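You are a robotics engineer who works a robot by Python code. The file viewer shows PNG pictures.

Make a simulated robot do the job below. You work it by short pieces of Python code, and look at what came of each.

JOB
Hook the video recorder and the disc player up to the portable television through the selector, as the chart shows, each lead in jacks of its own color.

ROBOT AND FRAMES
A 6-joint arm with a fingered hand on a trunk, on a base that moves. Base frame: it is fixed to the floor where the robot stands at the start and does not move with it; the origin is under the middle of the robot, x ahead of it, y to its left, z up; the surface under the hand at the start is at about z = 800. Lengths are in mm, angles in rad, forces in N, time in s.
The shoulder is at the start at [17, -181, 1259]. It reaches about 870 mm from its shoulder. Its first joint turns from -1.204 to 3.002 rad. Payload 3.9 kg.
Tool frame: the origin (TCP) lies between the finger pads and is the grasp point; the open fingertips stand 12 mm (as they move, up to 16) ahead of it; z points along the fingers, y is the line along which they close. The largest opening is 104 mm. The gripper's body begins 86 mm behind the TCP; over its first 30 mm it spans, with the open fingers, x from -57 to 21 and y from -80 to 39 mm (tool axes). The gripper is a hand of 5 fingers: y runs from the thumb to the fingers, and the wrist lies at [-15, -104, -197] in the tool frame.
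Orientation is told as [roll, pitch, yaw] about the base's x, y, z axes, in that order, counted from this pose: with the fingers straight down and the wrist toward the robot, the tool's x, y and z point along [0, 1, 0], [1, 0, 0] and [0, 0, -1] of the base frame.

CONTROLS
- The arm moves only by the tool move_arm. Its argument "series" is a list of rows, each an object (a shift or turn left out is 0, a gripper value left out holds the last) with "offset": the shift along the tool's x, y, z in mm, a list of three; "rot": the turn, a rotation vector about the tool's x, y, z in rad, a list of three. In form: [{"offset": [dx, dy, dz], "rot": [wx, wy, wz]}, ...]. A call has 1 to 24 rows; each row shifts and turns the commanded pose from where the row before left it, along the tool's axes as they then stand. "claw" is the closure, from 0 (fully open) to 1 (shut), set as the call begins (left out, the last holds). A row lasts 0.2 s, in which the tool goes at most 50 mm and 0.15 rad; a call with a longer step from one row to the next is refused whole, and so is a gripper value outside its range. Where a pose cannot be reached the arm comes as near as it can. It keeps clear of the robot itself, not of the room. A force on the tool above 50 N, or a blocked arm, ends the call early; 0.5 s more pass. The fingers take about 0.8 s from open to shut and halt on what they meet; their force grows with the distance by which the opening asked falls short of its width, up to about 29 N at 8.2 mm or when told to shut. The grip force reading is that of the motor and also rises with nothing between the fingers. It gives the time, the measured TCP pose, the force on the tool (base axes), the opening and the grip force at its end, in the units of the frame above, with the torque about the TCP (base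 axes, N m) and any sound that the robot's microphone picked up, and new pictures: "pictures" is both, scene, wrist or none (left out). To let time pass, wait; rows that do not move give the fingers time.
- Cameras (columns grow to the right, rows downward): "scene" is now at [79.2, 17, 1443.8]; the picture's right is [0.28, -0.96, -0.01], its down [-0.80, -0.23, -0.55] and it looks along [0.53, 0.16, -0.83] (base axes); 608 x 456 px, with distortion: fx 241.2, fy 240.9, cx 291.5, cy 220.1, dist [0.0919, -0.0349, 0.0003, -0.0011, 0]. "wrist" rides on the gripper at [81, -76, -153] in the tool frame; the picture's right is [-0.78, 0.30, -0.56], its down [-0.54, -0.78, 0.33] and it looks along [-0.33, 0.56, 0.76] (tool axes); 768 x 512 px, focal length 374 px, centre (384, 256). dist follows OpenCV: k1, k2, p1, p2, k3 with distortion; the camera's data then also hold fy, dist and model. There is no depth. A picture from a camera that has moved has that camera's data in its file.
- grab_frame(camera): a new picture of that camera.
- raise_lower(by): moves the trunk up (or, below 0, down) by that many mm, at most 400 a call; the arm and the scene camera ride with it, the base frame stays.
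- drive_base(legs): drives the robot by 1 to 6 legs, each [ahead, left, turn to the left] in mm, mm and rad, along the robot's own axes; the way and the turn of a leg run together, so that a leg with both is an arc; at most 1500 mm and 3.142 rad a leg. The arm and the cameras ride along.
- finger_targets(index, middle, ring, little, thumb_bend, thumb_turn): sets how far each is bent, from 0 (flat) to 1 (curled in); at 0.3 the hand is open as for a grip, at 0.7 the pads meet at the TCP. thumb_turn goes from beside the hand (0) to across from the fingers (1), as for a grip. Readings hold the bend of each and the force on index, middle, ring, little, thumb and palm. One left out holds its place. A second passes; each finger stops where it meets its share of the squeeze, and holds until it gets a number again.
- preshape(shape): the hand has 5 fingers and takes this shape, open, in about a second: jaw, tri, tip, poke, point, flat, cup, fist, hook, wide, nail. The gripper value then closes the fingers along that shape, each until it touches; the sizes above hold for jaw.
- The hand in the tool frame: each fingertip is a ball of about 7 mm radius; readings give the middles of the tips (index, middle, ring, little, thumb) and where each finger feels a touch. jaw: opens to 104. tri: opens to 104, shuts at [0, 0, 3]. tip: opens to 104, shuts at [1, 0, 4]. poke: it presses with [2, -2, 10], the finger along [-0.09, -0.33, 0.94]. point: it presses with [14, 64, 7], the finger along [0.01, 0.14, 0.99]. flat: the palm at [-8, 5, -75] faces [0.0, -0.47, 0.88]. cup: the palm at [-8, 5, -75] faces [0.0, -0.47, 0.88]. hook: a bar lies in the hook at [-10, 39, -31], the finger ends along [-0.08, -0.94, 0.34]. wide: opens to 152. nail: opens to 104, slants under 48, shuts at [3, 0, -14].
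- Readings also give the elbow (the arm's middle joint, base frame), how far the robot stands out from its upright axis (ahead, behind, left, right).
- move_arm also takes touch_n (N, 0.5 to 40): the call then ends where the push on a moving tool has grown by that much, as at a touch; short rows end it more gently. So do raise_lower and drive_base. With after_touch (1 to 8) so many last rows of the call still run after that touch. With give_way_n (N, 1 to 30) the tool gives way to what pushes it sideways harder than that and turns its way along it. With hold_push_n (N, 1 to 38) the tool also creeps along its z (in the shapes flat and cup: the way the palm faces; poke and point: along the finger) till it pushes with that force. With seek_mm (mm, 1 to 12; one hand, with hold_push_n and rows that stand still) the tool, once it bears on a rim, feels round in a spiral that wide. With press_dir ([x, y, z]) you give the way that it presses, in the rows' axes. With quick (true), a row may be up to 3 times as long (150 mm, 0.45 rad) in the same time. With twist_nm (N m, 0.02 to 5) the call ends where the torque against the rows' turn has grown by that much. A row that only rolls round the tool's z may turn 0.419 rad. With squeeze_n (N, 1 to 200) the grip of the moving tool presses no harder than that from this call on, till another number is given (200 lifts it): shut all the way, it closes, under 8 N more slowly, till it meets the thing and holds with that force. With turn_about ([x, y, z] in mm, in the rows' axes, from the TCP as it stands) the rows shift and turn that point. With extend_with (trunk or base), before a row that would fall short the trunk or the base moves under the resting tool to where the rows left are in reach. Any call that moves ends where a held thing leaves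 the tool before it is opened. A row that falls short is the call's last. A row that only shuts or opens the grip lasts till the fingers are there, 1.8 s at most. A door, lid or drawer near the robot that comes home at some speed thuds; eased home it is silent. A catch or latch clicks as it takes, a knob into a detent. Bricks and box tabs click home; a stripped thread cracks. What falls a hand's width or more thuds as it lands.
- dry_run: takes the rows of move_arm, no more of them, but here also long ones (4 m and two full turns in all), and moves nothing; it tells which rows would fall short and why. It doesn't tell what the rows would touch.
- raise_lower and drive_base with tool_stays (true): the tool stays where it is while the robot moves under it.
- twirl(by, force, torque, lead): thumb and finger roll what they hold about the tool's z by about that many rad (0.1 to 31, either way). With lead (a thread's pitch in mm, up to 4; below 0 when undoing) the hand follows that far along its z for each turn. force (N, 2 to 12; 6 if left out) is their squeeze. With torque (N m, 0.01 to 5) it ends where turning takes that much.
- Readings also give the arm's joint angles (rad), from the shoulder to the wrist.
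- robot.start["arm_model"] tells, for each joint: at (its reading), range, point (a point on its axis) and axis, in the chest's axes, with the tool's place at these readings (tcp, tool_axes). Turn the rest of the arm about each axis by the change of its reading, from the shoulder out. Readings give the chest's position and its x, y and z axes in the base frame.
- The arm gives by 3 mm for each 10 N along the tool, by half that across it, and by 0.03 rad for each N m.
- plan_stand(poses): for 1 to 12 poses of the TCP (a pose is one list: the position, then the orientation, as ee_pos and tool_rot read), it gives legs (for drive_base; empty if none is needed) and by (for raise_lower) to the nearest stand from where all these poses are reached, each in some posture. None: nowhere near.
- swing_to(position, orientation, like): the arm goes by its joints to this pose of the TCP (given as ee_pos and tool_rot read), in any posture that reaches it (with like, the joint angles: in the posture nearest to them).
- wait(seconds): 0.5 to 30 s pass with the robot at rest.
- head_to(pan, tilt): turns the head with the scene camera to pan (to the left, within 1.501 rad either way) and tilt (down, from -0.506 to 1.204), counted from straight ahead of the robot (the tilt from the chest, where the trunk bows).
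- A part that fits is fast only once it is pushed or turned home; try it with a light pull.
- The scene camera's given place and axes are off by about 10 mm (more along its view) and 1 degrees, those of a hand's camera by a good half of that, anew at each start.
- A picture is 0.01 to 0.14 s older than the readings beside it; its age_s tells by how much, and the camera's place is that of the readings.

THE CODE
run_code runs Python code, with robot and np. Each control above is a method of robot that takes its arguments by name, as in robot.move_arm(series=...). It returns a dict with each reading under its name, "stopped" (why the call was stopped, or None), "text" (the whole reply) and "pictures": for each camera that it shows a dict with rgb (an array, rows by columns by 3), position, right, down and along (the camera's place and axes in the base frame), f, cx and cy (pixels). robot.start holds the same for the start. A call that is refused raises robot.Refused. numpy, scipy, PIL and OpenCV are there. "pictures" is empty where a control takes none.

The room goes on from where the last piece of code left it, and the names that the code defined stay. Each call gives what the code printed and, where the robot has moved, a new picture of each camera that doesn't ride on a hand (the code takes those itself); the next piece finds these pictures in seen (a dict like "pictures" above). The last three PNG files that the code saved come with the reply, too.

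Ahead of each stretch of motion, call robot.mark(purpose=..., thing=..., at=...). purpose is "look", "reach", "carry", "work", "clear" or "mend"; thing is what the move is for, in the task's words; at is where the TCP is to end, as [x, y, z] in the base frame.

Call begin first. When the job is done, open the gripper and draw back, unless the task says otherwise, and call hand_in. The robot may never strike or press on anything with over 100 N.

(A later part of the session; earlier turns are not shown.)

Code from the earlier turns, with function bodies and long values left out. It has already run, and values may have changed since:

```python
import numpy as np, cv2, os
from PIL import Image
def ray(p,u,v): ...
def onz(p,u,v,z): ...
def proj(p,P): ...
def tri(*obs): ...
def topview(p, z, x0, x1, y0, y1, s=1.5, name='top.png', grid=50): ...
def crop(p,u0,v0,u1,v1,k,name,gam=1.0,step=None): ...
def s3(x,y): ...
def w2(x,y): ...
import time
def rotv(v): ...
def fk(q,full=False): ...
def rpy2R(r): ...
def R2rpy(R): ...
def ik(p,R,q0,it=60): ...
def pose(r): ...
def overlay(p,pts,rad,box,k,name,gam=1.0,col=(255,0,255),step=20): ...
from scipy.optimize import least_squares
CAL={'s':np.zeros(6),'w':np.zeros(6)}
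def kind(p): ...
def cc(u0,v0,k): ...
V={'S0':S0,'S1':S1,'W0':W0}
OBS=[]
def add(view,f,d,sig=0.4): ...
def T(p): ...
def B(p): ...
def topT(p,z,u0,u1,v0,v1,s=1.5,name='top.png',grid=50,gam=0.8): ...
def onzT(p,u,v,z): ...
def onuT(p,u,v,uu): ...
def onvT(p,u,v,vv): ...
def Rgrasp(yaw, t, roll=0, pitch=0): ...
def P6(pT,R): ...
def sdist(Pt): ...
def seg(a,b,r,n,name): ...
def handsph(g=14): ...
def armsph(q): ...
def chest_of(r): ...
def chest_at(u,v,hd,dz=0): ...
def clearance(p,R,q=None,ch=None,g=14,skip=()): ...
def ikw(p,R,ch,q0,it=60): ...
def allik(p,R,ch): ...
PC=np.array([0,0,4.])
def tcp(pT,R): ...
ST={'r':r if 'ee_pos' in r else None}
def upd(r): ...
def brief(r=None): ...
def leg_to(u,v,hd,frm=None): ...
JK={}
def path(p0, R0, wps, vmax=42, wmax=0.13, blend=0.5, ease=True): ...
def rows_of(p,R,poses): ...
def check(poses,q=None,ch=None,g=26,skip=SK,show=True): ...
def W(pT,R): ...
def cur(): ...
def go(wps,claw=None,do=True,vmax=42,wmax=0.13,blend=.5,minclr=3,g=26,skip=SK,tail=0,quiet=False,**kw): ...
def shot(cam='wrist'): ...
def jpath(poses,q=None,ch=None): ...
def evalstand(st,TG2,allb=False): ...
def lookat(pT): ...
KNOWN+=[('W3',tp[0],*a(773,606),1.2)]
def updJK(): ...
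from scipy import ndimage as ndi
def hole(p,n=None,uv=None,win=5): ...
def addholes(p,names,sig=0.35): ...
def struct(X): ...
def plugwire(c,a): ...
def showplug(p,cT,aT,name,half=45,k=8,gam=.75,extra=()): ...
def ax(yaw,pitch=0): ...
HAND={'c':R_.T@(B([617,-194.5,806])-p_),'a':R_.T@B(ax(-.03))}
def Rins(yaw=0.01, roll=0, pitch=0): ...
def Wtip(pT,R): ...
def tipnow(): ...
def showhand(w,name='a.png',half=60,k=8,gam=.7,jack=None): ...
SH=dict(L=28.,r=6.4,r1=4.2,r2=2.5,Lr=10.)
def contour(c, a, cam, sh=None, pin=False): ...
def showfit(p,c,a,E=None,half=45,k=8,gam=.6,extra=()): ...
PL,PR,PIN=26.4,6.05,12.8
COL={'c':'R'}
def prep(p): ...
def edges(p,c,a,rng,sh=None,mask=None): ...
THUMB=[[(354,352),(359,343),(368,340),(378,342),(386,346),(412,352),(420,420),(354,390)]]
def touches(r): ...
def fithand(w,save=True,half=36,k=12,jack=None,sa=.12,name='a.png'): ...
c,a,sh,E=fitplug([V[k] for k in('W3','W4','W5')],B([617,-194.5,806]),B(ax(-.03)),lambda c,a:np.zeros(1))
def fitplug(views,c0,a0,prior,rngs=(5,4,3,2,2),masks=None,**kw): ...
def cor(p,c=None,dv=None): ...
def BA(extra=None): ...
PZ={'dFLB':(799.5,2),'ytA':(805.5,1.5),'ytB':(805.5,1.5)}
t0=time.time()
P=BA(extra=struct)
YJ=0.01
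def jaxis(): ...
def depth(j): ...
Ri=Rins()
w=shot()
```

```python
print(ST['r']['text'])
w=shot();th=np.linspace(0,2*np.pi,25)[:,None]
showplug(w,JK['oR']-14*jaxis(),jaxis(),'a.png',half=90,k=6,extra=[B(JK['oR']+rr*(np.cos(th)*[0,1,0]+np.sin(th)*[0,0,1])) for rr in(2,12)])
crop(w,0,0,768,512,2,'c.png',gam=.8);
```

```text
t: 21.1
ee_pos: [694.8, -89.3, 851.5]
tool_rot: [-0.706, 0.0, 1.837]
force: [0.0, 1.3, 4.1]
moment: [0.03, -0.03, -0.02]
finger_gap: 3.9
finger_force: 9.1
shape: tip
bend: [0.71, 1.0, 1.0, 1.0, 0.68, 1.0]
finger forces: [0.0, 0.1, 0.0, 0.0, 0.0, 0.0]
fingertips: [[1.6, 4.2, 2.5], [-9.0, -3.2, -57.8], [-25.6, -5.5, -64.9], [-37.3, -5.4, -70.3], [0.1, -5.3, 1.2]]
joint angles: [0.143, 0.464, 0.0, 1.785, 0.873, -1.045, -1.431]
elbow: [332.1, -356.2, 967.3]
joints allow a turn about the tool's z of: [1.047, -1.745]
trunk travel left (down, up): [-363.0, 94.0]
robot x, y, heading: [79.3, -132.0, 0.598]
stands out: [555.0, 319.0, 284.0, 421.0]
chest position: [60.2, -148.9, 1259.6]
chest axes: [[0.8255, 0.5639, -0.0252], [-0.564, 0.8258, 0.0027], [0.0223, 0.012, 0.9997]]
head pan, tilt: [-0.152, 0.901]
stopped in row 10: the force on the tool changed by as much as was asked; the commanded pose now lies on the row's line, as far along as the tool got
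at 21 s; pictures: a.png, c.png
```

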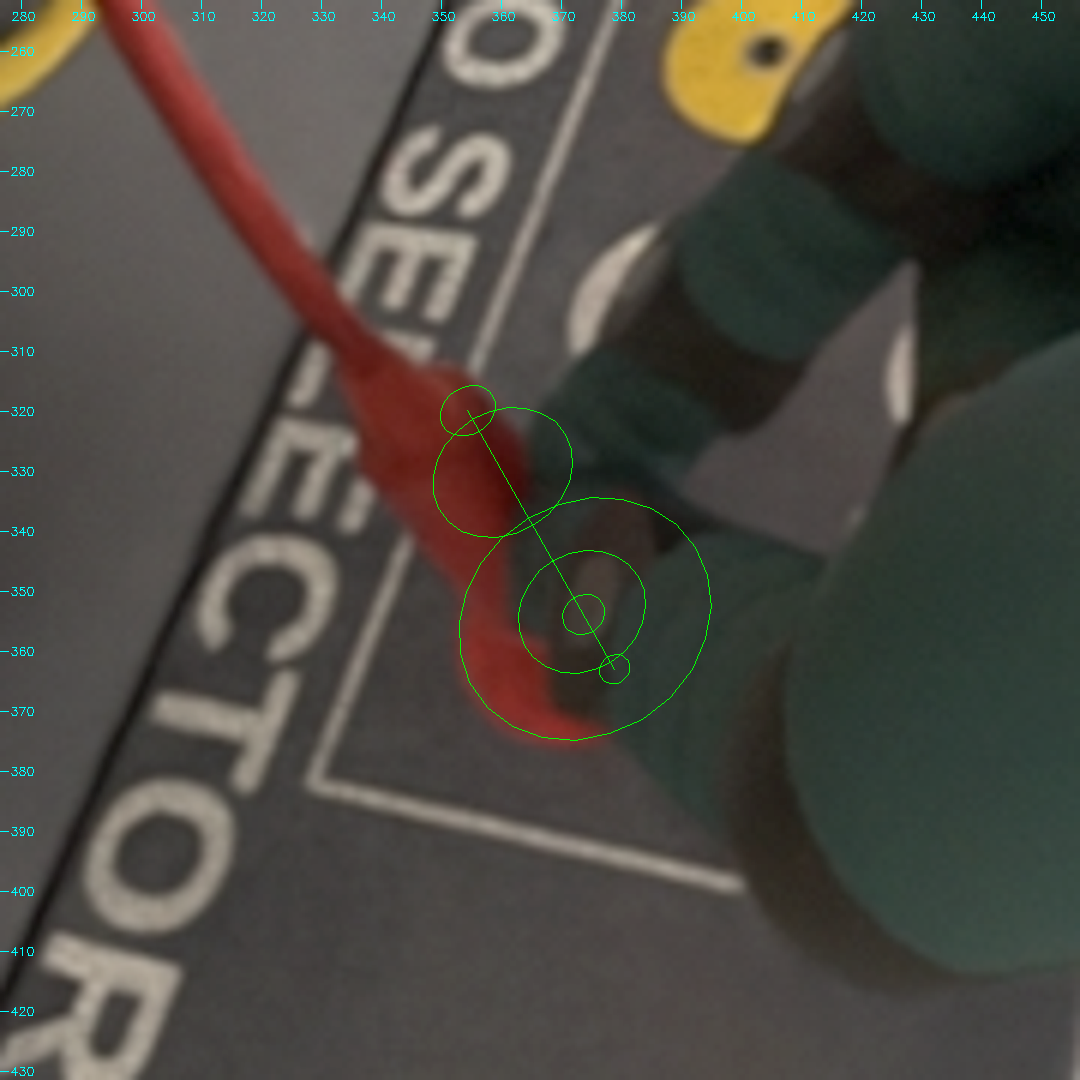

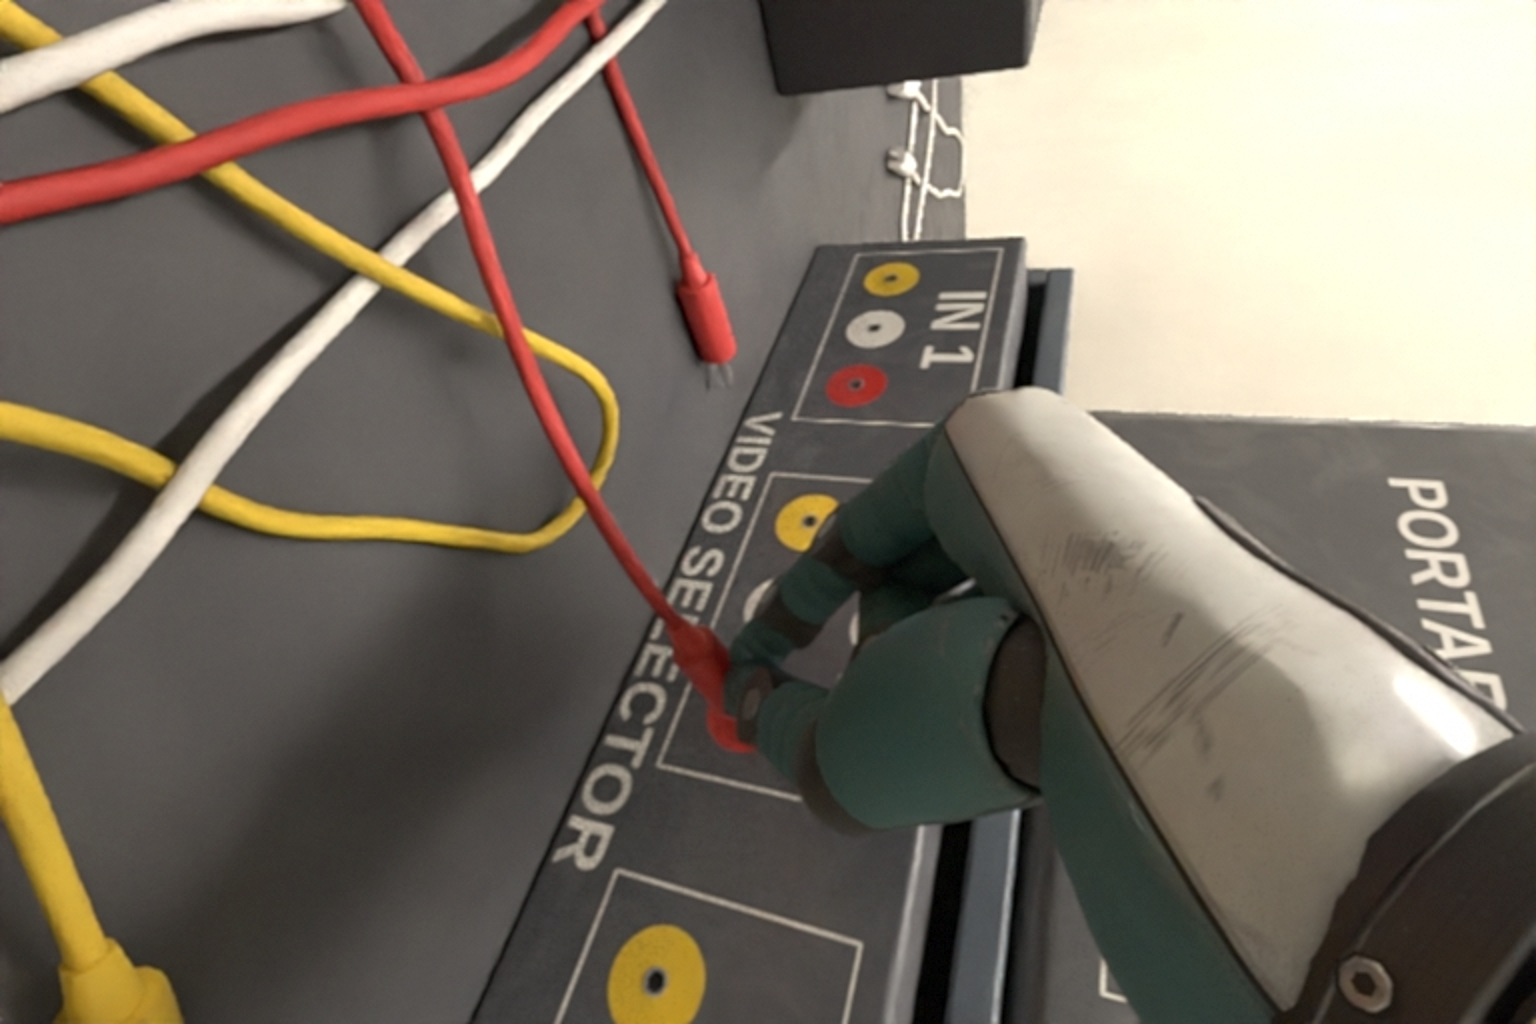

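```python
def fixpose(w,names):
    # refine this picture's own small pose error from the jack holes in view
    obs=[(n,hole(w,n)) for n in names];obs=[(n,h_[0]) for n,h_ in obs if h_ is not None and h_[1]>8]
    X=B(np.array([JK[n] for n,_ in obs]));uv=np.array([h_ for _,h_ in obs])
    f=lambda d:np.r_[((proj(cor(w,dv=d),X)-uv)/.4).ravel(),d/[.5,.5,.5,.002,.002,.002]]
    e0=(proj(cor(w,dv=np.zeros(6)),X)-uv);s=least_squares(f,np.zeros(6),x_scale=[1,1,1,.003,.003,.003],loss='soft_l1');w['dv']=s.x
    print('fixpose',[n for n,_ in obs],'before',e0.round(1).tolist(),'after',np.abs(s.fun[:-6]*.4).max().round(1))
fixpose(w,['i1Y','i1W','i1R','oY','i2Y'])
J=B(JK['oR']);ja=B(jaxis())
def prior(c,a):
    d=J-c;return np.r_[(d-(d@a)*a)/.4,(a-ja)/.15]
c,a,_,E=fitplug([w],J-21*ja+[0,0,-1.5],ja+[0,0,.08],prior,masks=[[[(362,325),(400,330),(400,380),(350,380),(352,355),(360,345)]]])
print(T(c),T(a),'gap barrel-panel',(J-c)@a-14)
Image.fromarray(showfit(w,c,a,E[0],40,12)).save('a.png')
p_,R_=cur();print('plug centre in tool',R_.T@(c-p_))
```

```text
fixpose ['i1Y', 'i1W', 'i1R', 'oY', 'i2Y'] before [[-0.0, -0.7], [0.7, -0.8], [0.4, -1.2], [0.9, -1.0], [-0.1, 2.1]] after 0.6
[ 655.972 -260.537  838.344] [ 0.983 -0.003  0.185] gap barrel-panel 5.1806717130165865
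plug centre in tool [ 4.86  -2.195 13.145]
at 21 s; pictures: a.png
```

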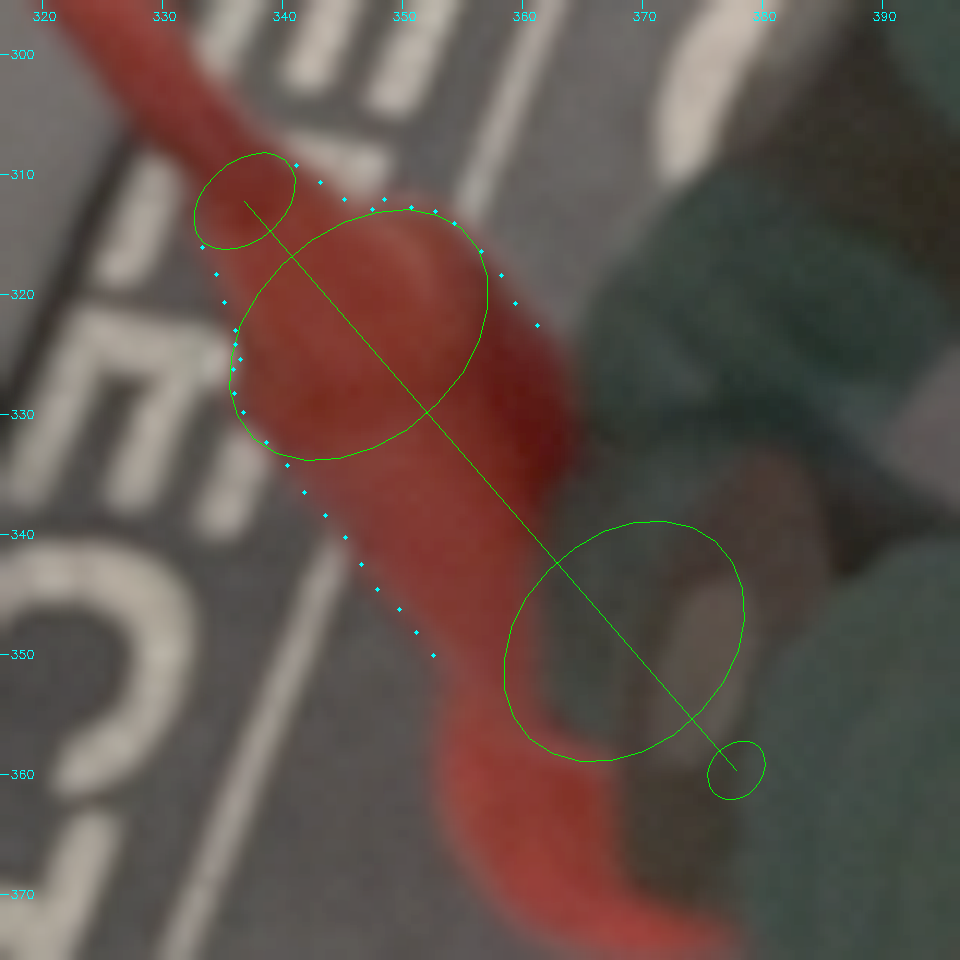

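```python
Rg=Rgrasp(YJ,138)
tg=W((653.5,-260.3,838.5),Rg)
robot.mark(purpose='mend',thing='red plug in selector OUT',at=tg[0].tolist())
r=upd(robot.move_arm(series=[{'offset':[0,0,0]}],claw=0.77));brief()
r=go([tg],vmax=5,minclr=0)
w=shot();fixpose(w,['i1Y','i1W','i1R','i2Y'])
c,a,_,E=fitplug([w],J-19*ja+[0,0,-1.5],ja+[0,0,.08],prior)
print(T(c),T(a),'gap barrel-panel',(J-c)@a-14)
Image.fromarray(showfit(w,c,a,E[0],60,8)).save('a.png')
p_,R_=cur();print('plug centre in tool',R_.T@(c-p_),r['fingertips'])
```

```text
t 23.1 stop: None | pinch [ 655.  -257.4  849.9] F [-0.3 -0.7 -0.4] M [-0.01 -0.04  0.  ] gap 21.6 grip 0.2 ff [0.0, 0.0, 0.0, 0.0, 0.0, 0.1] 
   q [ 0.15  0.46  0.    1.78  0.87 -1.05 -1.43] base [  44. -147.] 0.348 chest z 1259.6
   >> mean force: [-0.02, 0.07, 0.83]
   >> joints allow a turn about the tool's z of: [1.047, -1.745]
rows 4 ik err 0.0 jump 0.02 q end [ 0.12  0.46  0.    1.76  0.89 -0.98 -1.47] [(12.0, 'curl', 'sel', 2), (37.0, 'curl', 'shelf', 0), (40.0, 'curl', 'tv', 0)]
t 24.3 stop: None | pinch [ 651.  -260.8  833.8] F [-0.9  0.8 -0.9] M [ 0.03 -0.03 -0.01] gap 21.6 grip 0.1 ff [0.1, 0.1, 0.0, 0.1, 0.0, 0.1] 
   q [ 0.11  0.46  0.    1.77  0.87 -0.99 -1.46] base [  44. -147.] 0.348 chest z 1259.6
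   >> joints allow a turn about the tool's z of: [1.047, -1.745]
   miss [-2.5 -0.5 -4.7] [-0.002  0.009 -0.002]
fixpose ['i1Y', 'i1W', 'i1R', 'i2Y'] before [[1.8, -1.9], [1.6, -1.9], [2.0, -2.6], [1.8, -1.3]] after 0.8
[ 656.771 -259.683  839.215] [ 0.989 -0.053  0.138] gap barrel-panel 4.245105302333414
plug centre in tool [-7.931  1.05   3.786] [[0.1, 19.4, 4.1], [-9.2, -4.0, -46.7], [-25.7, -7.5, -55.4], [-36.0, -8.6, -61.8], [0.2, -20.6, 3.5]]
at 24 s; pictures: scene, a.png
```

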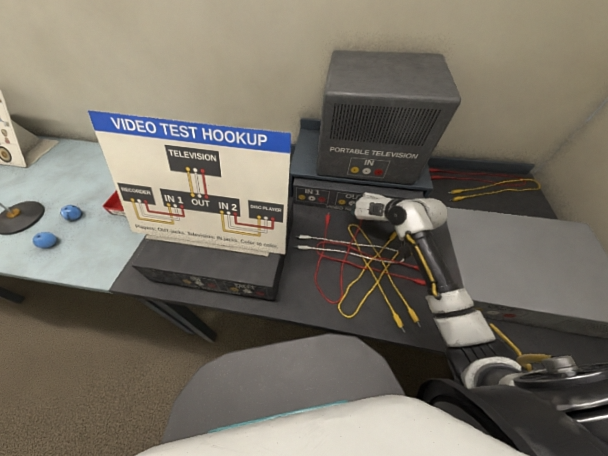

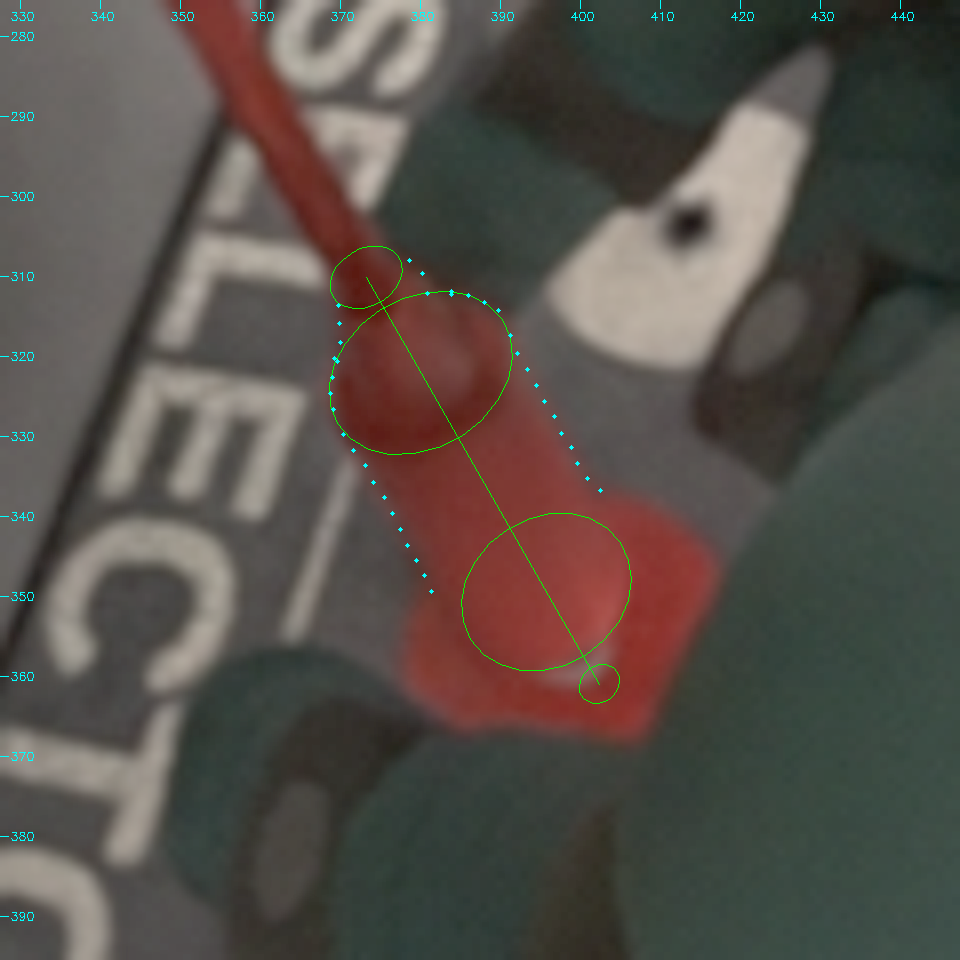

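```python
r=go([W((653,-260,836.3),Rg)],vmax=5,minclr=0)
r=upd(robot.move_arm(series=[{'offset':[0,0,0]}]*2,claw=1.0,squeeze_n=200));brief();print(r['fingertips'])
w=shot();fixpose(w,['i1Y','i1W','i1R','i2Y'])
c,a,_,E=fitplug([w],c,a,prior,masks=[THUMB])
print(T(c),T(a),'gap barrel-panel',(J-c)@a-14)
Image.fromarray(showfit(w,c,a,E[0],60,8)).save('a.png')
p_,R_=cur();print('plug centre in tool',R_.T@(c-p_))
```

```text
rows 1 ik err 0.0 jump 0.01 q end [ 0.12  0.46  0.    1.76  0.88 -0.98 -1.48] [(12.0, 'curl', 'sel', 0), (40.0, 'curl', 'shelf', 0), (46.0, 'curl', 'tv', 0)]
t 25.4 stop: None | pinch [ 654.6 -260.8  837.9] F [ 0.3  0.4 -0.3] M [ 0.   -0.03 -0.01] gap 21.6 grip 0.1 ff [0.0, 0.0, 0.0, 0.1, 0.0, 0.0] 
   q [ 0.12  0.46  0.    1.77  0.87 -0.99 -1.47] base [  44. -147.] 0.348 chest z 1259.6
   >> joints allow a turn about the tool's z of: [1.047, -1.745]
   miss [ 1.6 -0.8  1.6] [ 0.    -0.001 -0.001]
t 27.3 stop: None | pinch [ 653.  -263.   834.8] F [-1.9  1.  -1.4] M [-0.03 -0.03  0.04] gap 3.7 grip 12.9 ff [12.5, 0.0, 0.0, 0.1, 0.0, 0.1] 
   q [ 0.12  0.46  0.    1.77  0.87 -0.98 -1.47] base [  44. -147.] 0.348 chest z 1258.4
   >> mean force: [-0.46, 0.05, -0.1]
   >> touch: [[1.3, 3.1, -3.0], -, -, -, -]
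   >> joints allow a turn about the tool's z of: [1.047, -1.745]
[[3.2, 3.6, 3.2], [-7.7, -3.6, -56.9], [-25.2, -5.5, -64.2], [-37.3, -6.8, -69.1], [1.5, -4.3, 1.1]]
fixpose ['i1Y', 'i1W', 'i1R', 'i2Y'] before [[1.0, 0.1], [1.5, 0.1], [1.9, -0.4], [2.4, -1.1]] after 0.4
[ 659.917 -260.441  842.112] [ 1.    0.01 -0.  ] gap barrel-panel 0.8647052524160479
plug centre in tool [-10.023   2.544   3.235]
at 27 s; pictures: scene, a.png
```

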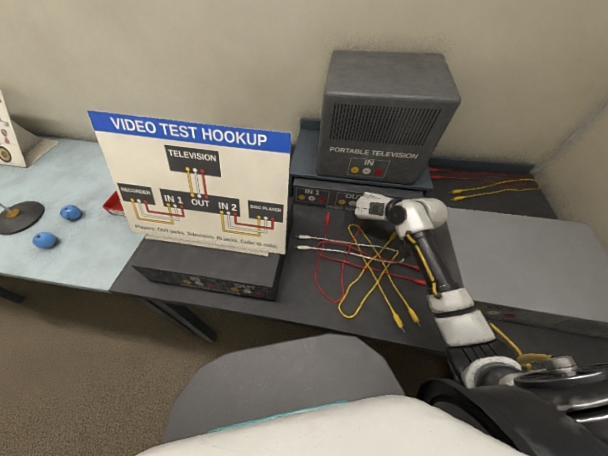

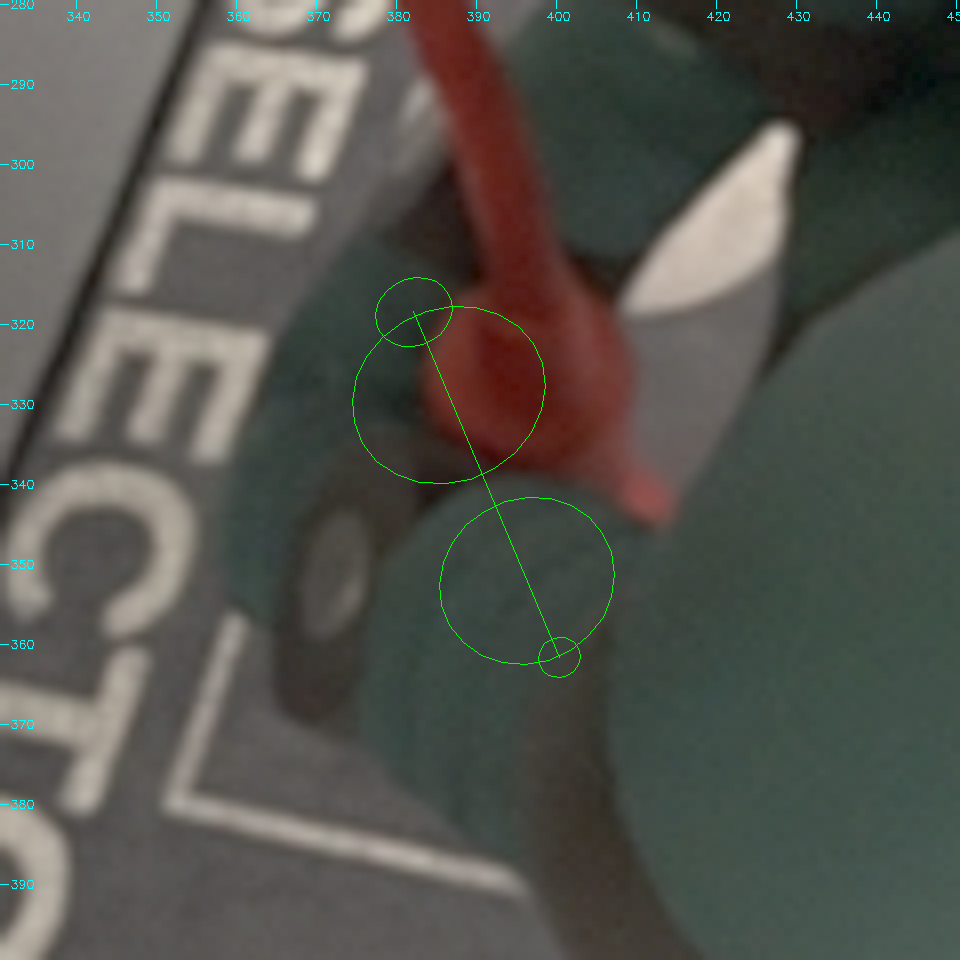

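```python
c,a,_,E=fitplug([w],J-19*ja+[0,0,3],ja+[0,0,-.15],prior,masks=[[[(376,350),(384,338),(397,337),(410,342),(420,340),(430,400),(376,400)]]])
print(T(c),T(a),'gap barrel-panel',(J-c)@a-14)
Image.fromarray(showfit(w,c,a,E[0],60,8,extra=[B(JK['oR']+rr*(np.cos(th)*[0,1,0]+np.sin(th)*[0,0,1])) for rr in(2,12)])).save('a.png')
p_,R_=cur();print('plug centre in tool',R_.T@(c-p_))
crop(w,330,180,520,420,4.5,'b.png',gam=.55,step=20);
```

```text
[ 660.312 -258.687  844.341] [ 0.983 -0.108 -0.148] gap barrel-panel 0.72766290616247
plug centre in tool [-11.821   4.294   1.855]
at 27 s; pictures: a.png, b.png
```

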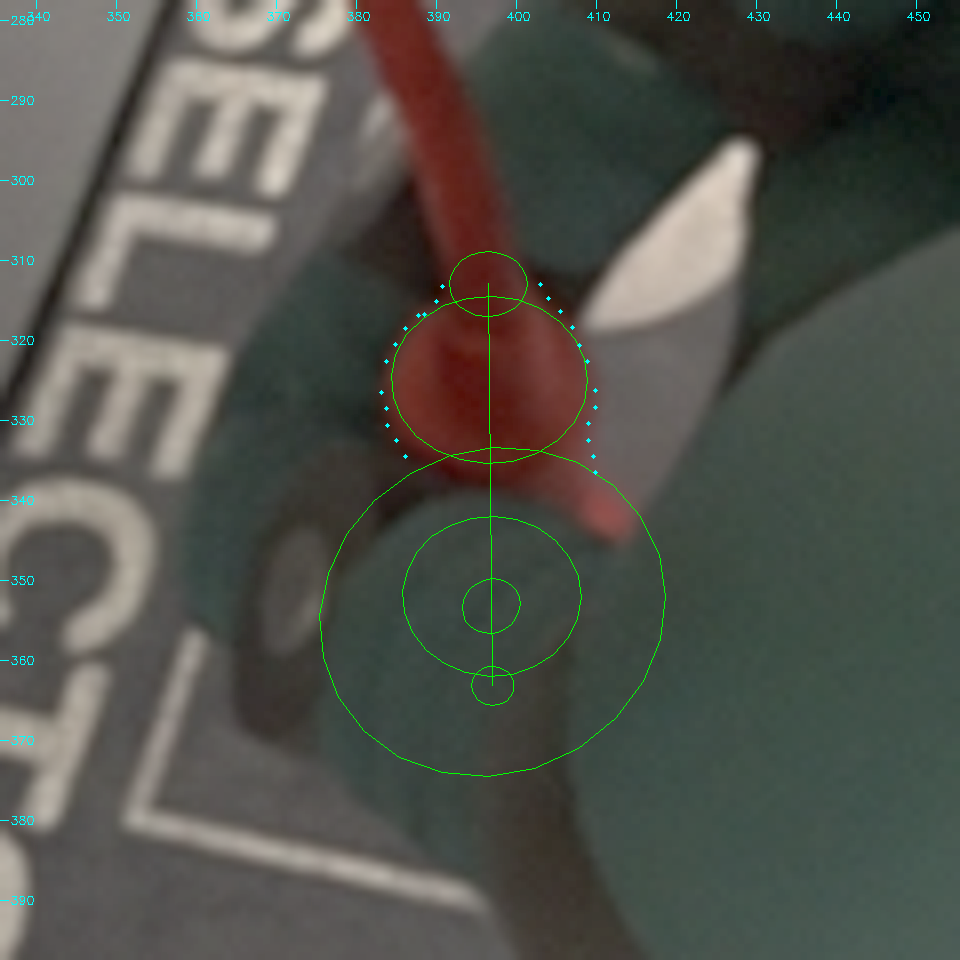

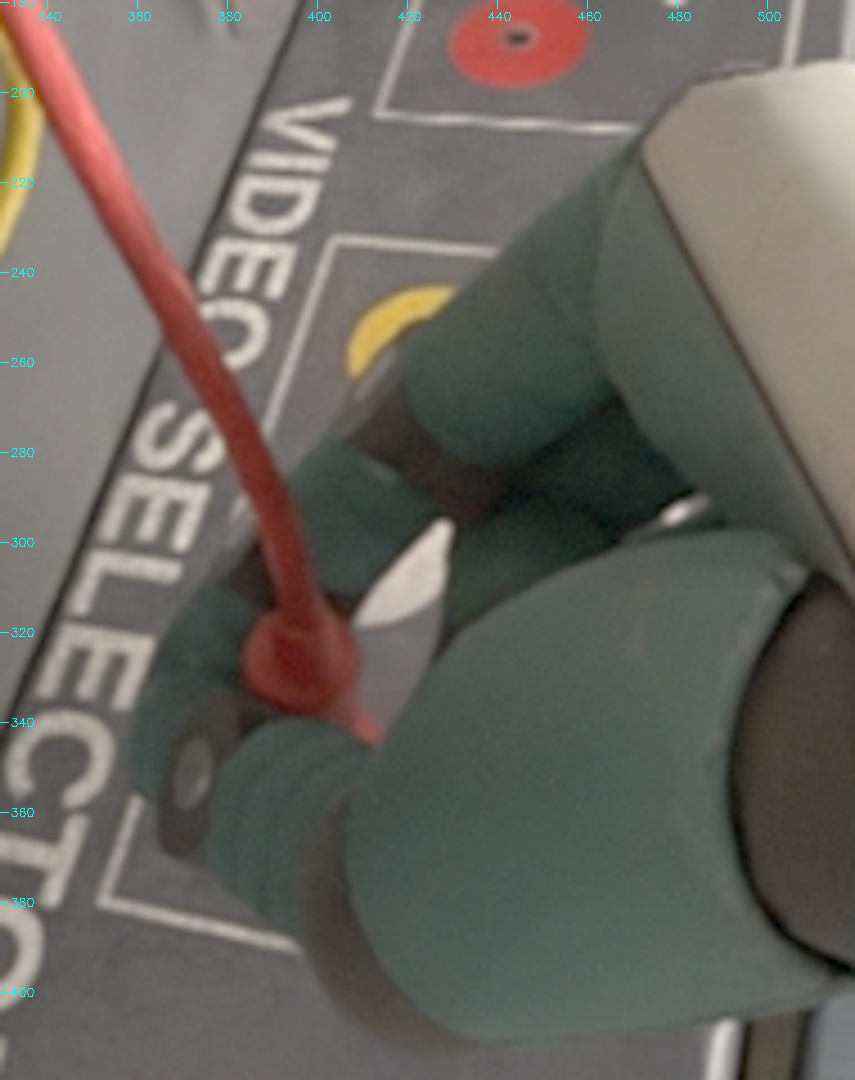

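```python
r=upd(robot.move_arm(series=[{'offset':[0,0,0]}],claw=0.78));brief()
w=shot();fixpose(w,['i1Y','i1W','i1R','i2Y'])
c,a,_,E=fitplug([w],J-18*ja+[0,0,-2],ja+[0,0,.1],prior)
print(T(c),T(a),'gap barrel-panel',(J-c)@a-14)
Image.fromarray(showfit(w,c,a,E[0],60,8)).save('a.png')
p_,R_=cur();print('plug centre in tool',R_.T@(c-p_),r['fingertips'])
```

```text
t 28.8 stop: None | pinch [ 653.9 -261.3  837.3] F [ 0.3 -0.5 -0.2] M [-0.03 -0.01 -0.02] gap 22.0 grip 0.0 ff [0.0, 0.1, 0.0, 0.0, 0.0, 0.0] 
   q [ 0.12  0.46  0.    1.77  0.88 -0.98 -1.47] base [  44. -148.] 0.348 chest z 1259.0
   >> mean force: [-0.94, -0.05, -3.09]
   >> joints allow a turn about the tool's z of: [1.047, -1.745]
fixpose ['i1Y', 'i1W', 'i1R', 'i2Y'] before [[1.5, 0.3], [1.6, 0.2], [1.8, -0.2], [1.2, 2.6]] after 0.5
[ 657.623 -259.605  839.291] [ 0.988 -0.059  0.142] gap barrel-panel 3.395857605702677
plug centre in tool [-4.114  1.66   5.07 ] [[0.3, 19.7, 4.2], [-7.4, -3.9, -48.7], [-25.2, -6.1, -56.1], [-35.8, -8.1, -63.3], [0.3, -20.8, 2.5]]
at 29 s; pictures: scene, a.png
```

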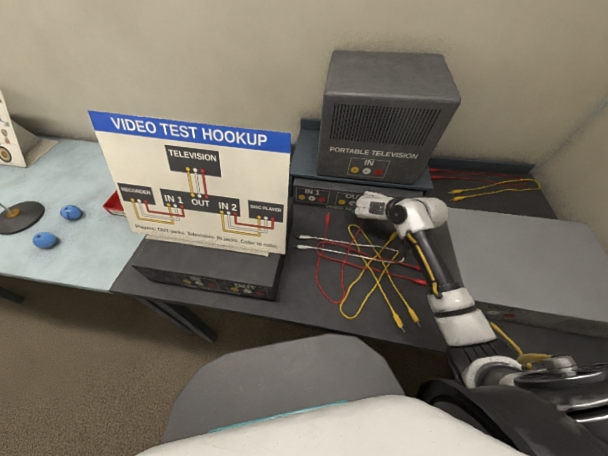

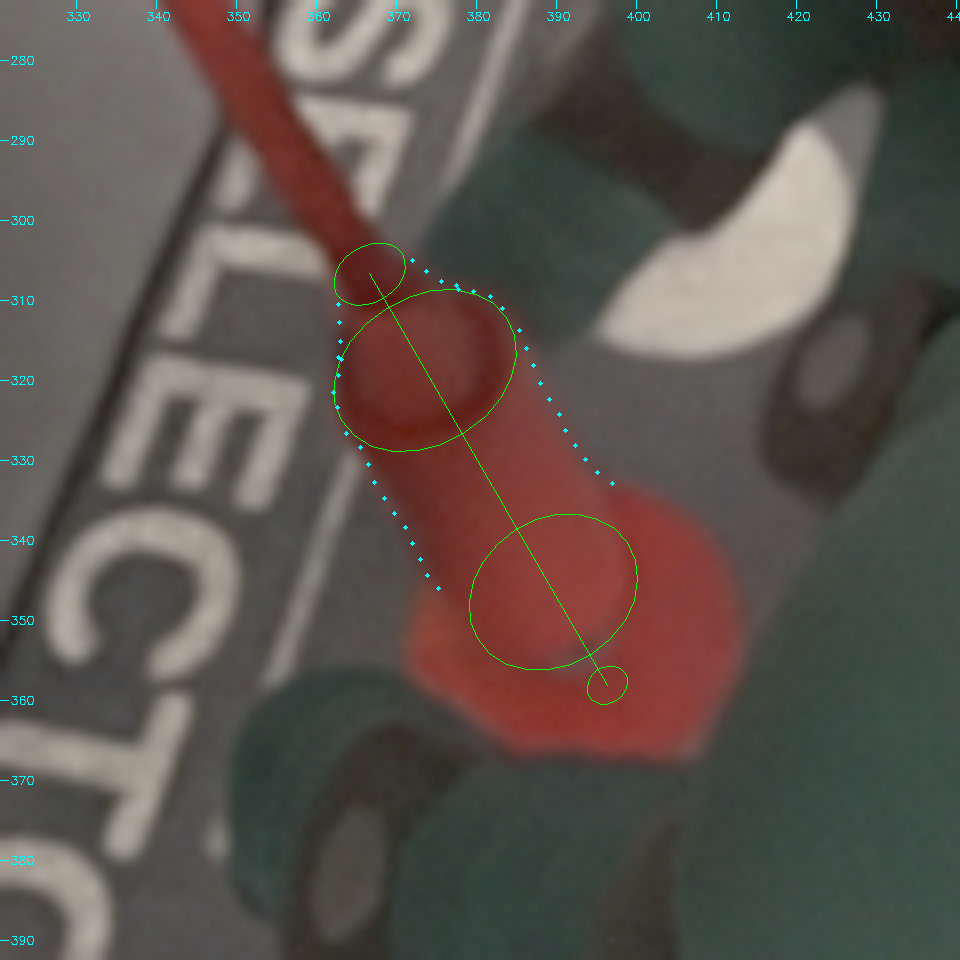

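```python
def nudge(dT,n=2,**kw):
    p,R=cur();r=upd(robot.move_arm(series=[{'offset':(R.T@B(dT)/n).tolist()}]*n,**kw));brief();return r
def pinch(): 
    p,R=cur();return T(p+R@PC)
nudge(np.array([654.5,-259.6,840.2])-pinch())
r=upd(robot.move_arm(series=[{'offset':[0,0,0]}],claw=1.0,squeeze_n=7));brief();print(r['fingertips'])
w=shot();fixpose(w,['i1Y','i1W','i1R','i2Y'])
c,a,_,E=fitplug([w],c,a,prior,masks=[THUMB])
print(T(c),T(a),'gap barrel-panel',(J-c)@a-14)
Image.fromarray(showfit(w,c,a,E[0],60,8)).save('a.png')
p_,R_=cur();print('plug centre in tool',R_.T@(c-p_))
```

```text
t 29.4 stop: None | pinch [ 653.8 -261.   838.9] F [-0.3 -0.2  0.5] M [0.01 0.02 0.02] gap 22.0 grip 0.0 ff [0.0, 0.0, 0.0, 0.0, 0.0, 0.1] 
   q [ 0.12  0.46  0.    1.77  0.87 -0.99 -1.46] base [  44. -147.] 0.348 chest z 1259.0
   >> joints allow a turn about the tool's z of: [1.047, -1.745]
t 30.8 stop: None | pinch [ 654.1 -260.8  839.1] F [-0.3  1.1  0.5] M [ 0.03 -0.02  0.02] gap 7.1 grip 6.8 ff [7.3, 0.0, 0.0, 0.0, 6.5, 0.0] 
   q [ 0.12  0.46  0.    1.78  0.87 -0.99 -1.46] base [  44. -147.] 0.348 chest z 1259.0
   >> mean force: [-0.05, 0.29, 0.21]
   >> touch: [[0.8, 5.1, 4.1], -, -, -, [-0.2, -8.1, 2.4]]
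   >> joints allow a turn about the tool's z of: [1.047, -1.745]
[[1.7, 10.0, 4.2], [-7.8, -3.8, -52.2], [-25.7, -6.4, -60.6], [-34.8, -7.0, -65.7], [0.5, -12.9, 2.8]]
fixpose ['i1Y', 'i1W', 'i1R', 'i2Y'] before [[1.5, -0.9], [1.2, -1.1], [1.8, -1.4], [2.4, -5.1]] after 0.3
[ 655.161 -260.495  840.026] [0.994 0.016 0.111] gap barrel-panel 5.731250728521154
plug centre in tool [-1.398  0.338  4.055]
at 31 s; pictures: scene, a.png
```

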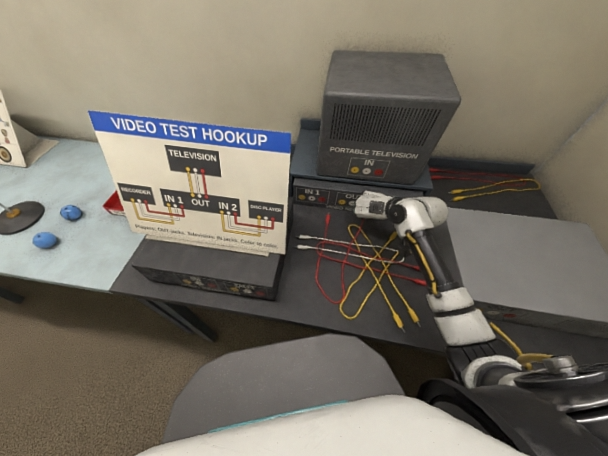

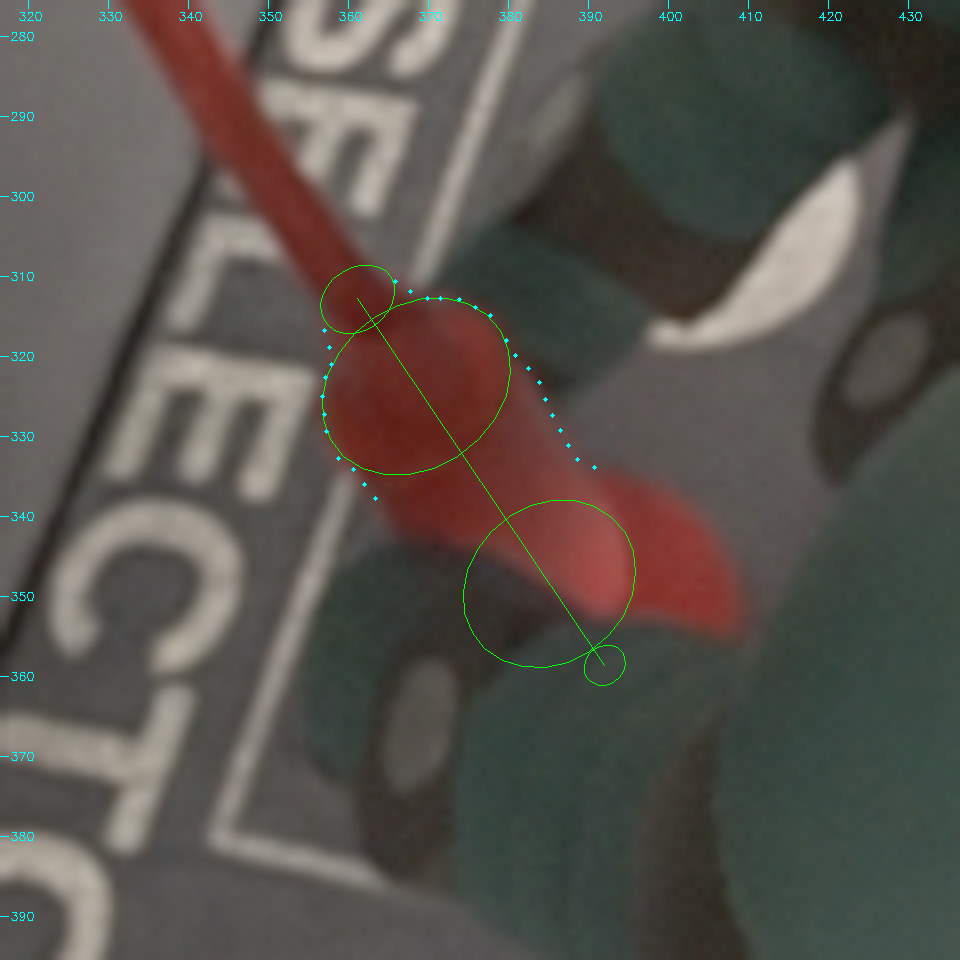

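```python
robot.mark(purpose='work',thing='red plug, press home in selector OUT',at=(p_+B([6,0,2])).tolist())
p_,R_=cur();Q=rotv(B([0,1,0])*0.11);tg=(J+Q@(p_-J),Q@R_)
r=go([tg],vmax=2,wmax=0.05,minclr=0,g=14,claw=1.0,squeeze_n=10);print(r['fingertips'])
for i in range(3):
    r=nudge(2*jaxis(),n=1)
    print(r['fingertips'][0],r['fingertips'][4])
    if min(r['finger forces'][0],r['finger forces'][4])<3 or T(r['force'])[0]<-7: break
w=shot();fixpose(w,['i1Y','i1W','i1R','i2Y'])
c,a,_,E=fitplug([w],J-15*ja,ja,prior,masks=[THUMB])
print(T(c),T(a),'gap barrel-panel',(J-c)@a-14)
Image.fromarray(showfit(w,c,a,E[0],60,8)).save('a.png')
```

```text
rows 4 ik err 0.0 jump 0.04 q end [ 0.18  0.47  0.    1.73  0.91 -1.1  -1.41] [(6.0, 'curl', 'sel', 3), (33.0, 'curl', 'shelf', 2), (37.0, 'curl', 'tv', 3)]
t 32.1 stop: None | pinch [ 654.7 -261.   842.7] F [ 0.6  0.5 -0.5] M [ 0.03  0.02 -0.02] gap 6.8 grip 9.8 ff [10.0, 0.0, 0.0, 0.0, 9.7, 0.0] 
   q [ 0.18  0.47  0.    1.74  0.89 -1.12 -1.4 ] base [  44. -147.] 0.348 chest z 1259.0
   >> touch: [[1.3, 4.7, 3.9], -, -, -, [0.6, -7.2, 3.4]]
   >> joints allow a turn about the tool's z of: [2.443, -1.745]
   miss [ 0.9 -0.2  1.2] [-0.002 -0.    -0.001]
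[[1.9, 8.7, 4.2], [-8.3, -2.6, -57.5], [-24.7, -5.0, -65.2], [-36.8, -6.2, -70.6], [0.0, -12.4, 3.0]]
t 32.5 stop: None | pinch [ 655.1 -259.2  842.5] F [-2.6  0.2 -0.7] M [ 0.02 -0.    0.  ] gap 6.9 grip 10.1 ff [10.3, 0.0, 0.0, 0.0, 10.3, 0.0] 
   q [ 0.19  0.46  0.    1.74  0.89 -1.12 -1.4 ] base [  44. -147.] 0.348 chest z 1259.0
   >> touch: [[2.2, 4.5, 4.1], -, -, -, [0.8, -6.9, 3.5]]
   >> joints allow a turn about the tool's z of: [4.189, -1.745]
[1.9, 8.7, 4.2] [1.1, -12.4, 2.7]
t 33.0 stop: None | pinch [ 657.8 -260.2  841. ] F [-3.   0.5 -0.1] M [0.01 0.04 0.  ] gap 6.9 grip 10.2 ff [10.7, 0.0, 0.0, 0.0, 10.2, 0.0] 
   q [ 0.2   0.46  0.    1.73  0.89 -1.12 -1.4 ] base [  44. -147.] 0.348 chest z 1259.0
   >> touch: [[2.0, 4.8, 4.5], -, -, -, [1.1, -6.5, 3.7]]
   >> joints allow a turn about the tool's z of: [4.189, -1.745]
[1.9, 8.7, 4.2] [1.1, -12.4, 2.7]
t 33.7 stop: None | pinch [ 656.3 -260.4  841.3] F [-5.5  0.5 -0.4] M [0.01 0.04 0.  ] gap 6.8 grip 9.8 ff [11.3, 0.1, 0.1, 0.0, 10.2, 0.1] 
   q [ 0.2   0.46  0.    1.72  0.9  -1.12 -1.41] base [  44. -147.] 0.348 chest z 1258.8
   >> touch: [[1.3, 4.1, 4.7], -, -, -, [0.4, -6.5, 3.2]]
   >> joints allow a turn about the tool's z of: [4.189, -1.745]
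[1.9, 8.7, 4.2] [1.1, -12.4, 2.7]
fixpose ['i1Y', 'i1W', 'i1R', 'i2Y'] before [[1.8, -2.9], [1.8, -3.2], [1.5, -3.2], [0.8, -1.8]] after 0.4
[ 658.48  -261.19   841.313] [0.998 0.041 0.038] gap barrel-panel 2.343482320194017
at 34 s; pictures: scene, a.png
```

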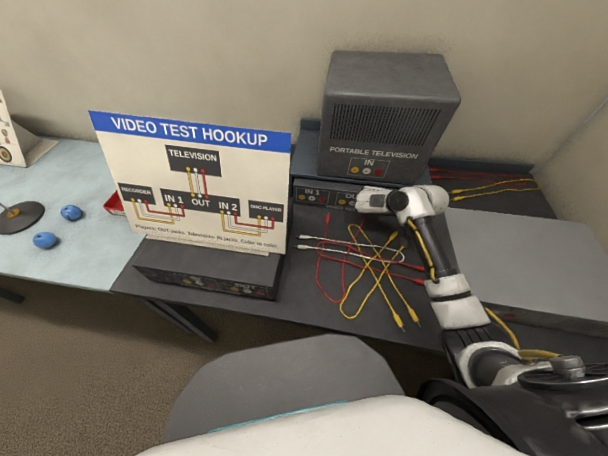

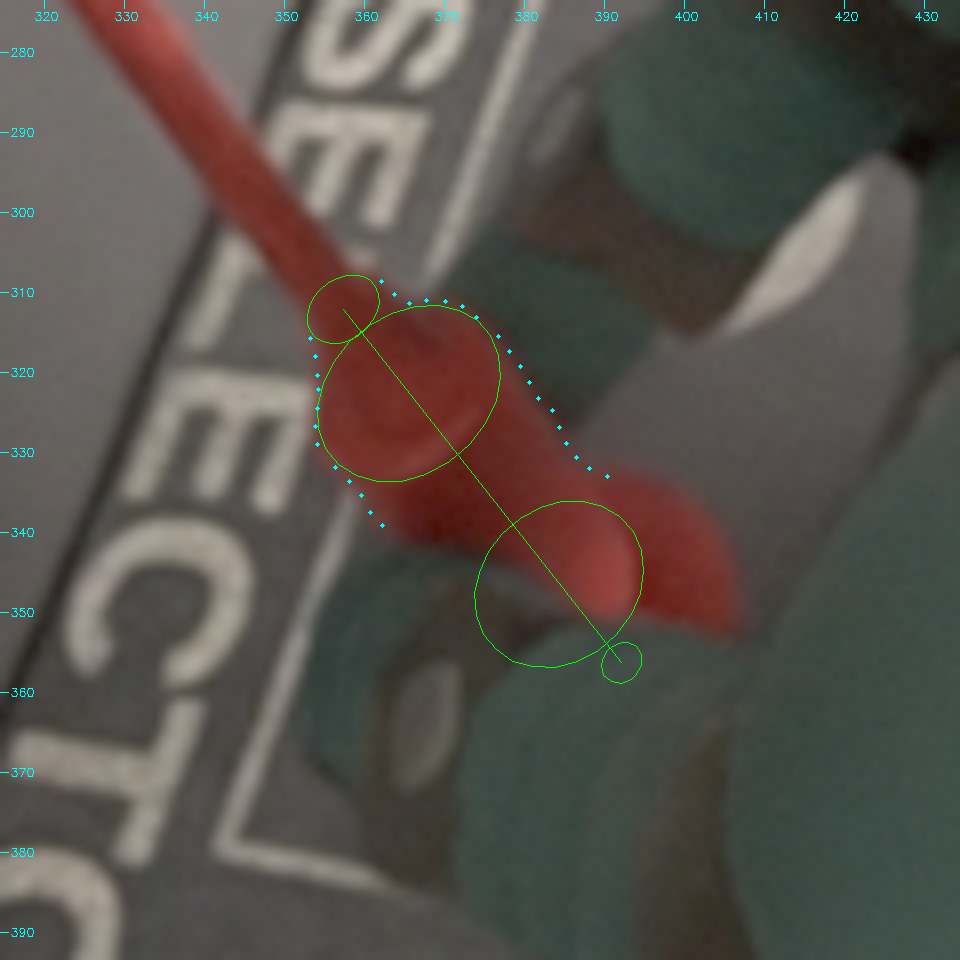

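```python
for i in range(3):
    r=nudge(2*jaxis(),n=1)
    print(r['fingertips'][0],r['fingertips'][4])
    if min(r['finger forces'][0],r['finger forces'][4])<3 or T(r['force'])[0]<-9.5 or 'click' in r['text']: break
w=shot();fixpose(w,['i1Y','i1W','i1R','i2Y'])
c,a,_,E=fitplug([w],J-15*ja,ja,prior,masks=[THUMB])
print(T(c),T(a),'gap barrel-panel',(J-c)@a-14)
Image.fromarray(showfit(w,c,a,E[0],60,8)).save('a.png')
```

```text
t 34.3 stop: None | pinch [ 658.3 -259.3  841.7] F [-6.6  0.3 -0.2] M [-0.03 -0.   -0.02] gap 5.8 grip 10.0 ff [10.8, 0.0, 0.1, 0.1, 9.4, 0.1] 
   q [ 0.21  0.46  0.    1.72  0.9  -1.12 -1.41] base [  44. -147.] 0.348 chest z 1258.8
   >> touch: [[1.3, 5.6, 4.9], -, -, -, [1.8, -6.5, 3.4]]
   >> joints allow a turn about the tool's z of: [4.189, -1.745]
[0.4, 9.9, 3.6] [1.7, -11.7, 3.1]
t 35.0 stop: None | pinch [ 659.3 -257.5  841.4] F [-8.1  2.3 -0.8] M [ 0.02  0.03 -0.01] gap 5.9 grip 10.3 ff [11.3, 0.0, 0.0, 0.1, 9.6, 0.0] 
   q [ 0.21  0.46  0.    1.71  0.9  -1.13 -1.42] base [  44. -147.] 0.348 chest z 1259.4
   >> touch: [[2.2, 6.2, 4.0], -, -, -, [2.2, -7.1, 3.2]]
   >> joints allow a turn about the tool's z of: [4.189, -1.745]
[0.4, 9.9, 3.6] [1.7, -11.7, 3.1]
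t 35.7 stop: None | pinch [ 662.  -259.6  840.8] F [-9.7  0.  -0.4] M [0.   0.01 0.02] gap 9.0 grip 9.6 ff [11.8, 0.0, 0.0, 0.0, 10.4, 0.0] 
   q [ 0.22  0.46  0.    1.7   0.9  -1.13 -1.42] base [  44. -147.] 0.348 chest z 1259.4
   >> touch: [[2.5, 5.0, 2.6], -, -, -, [2.6, -6.8, 2.2]]
   >> joints allow a turn about the tool's z of: [4.189, -1.745]
[2.1, 8.5, 4.0] [1.8, -12.3, 2.4]
fixpose ['i1Y', 'i1W', 'i1R', 'i2Y'] before [[0.1, -1.2], [0.4, -1.5], [0.5, -1.7], [-0.1, -0.8]] after 0.4
[ 660.161 -260.283  840.769] [ 0.996 -0.008  0.085] gap barrel-panel 0.6812672923395162
at 36 s; pictures: scene, a.png
```

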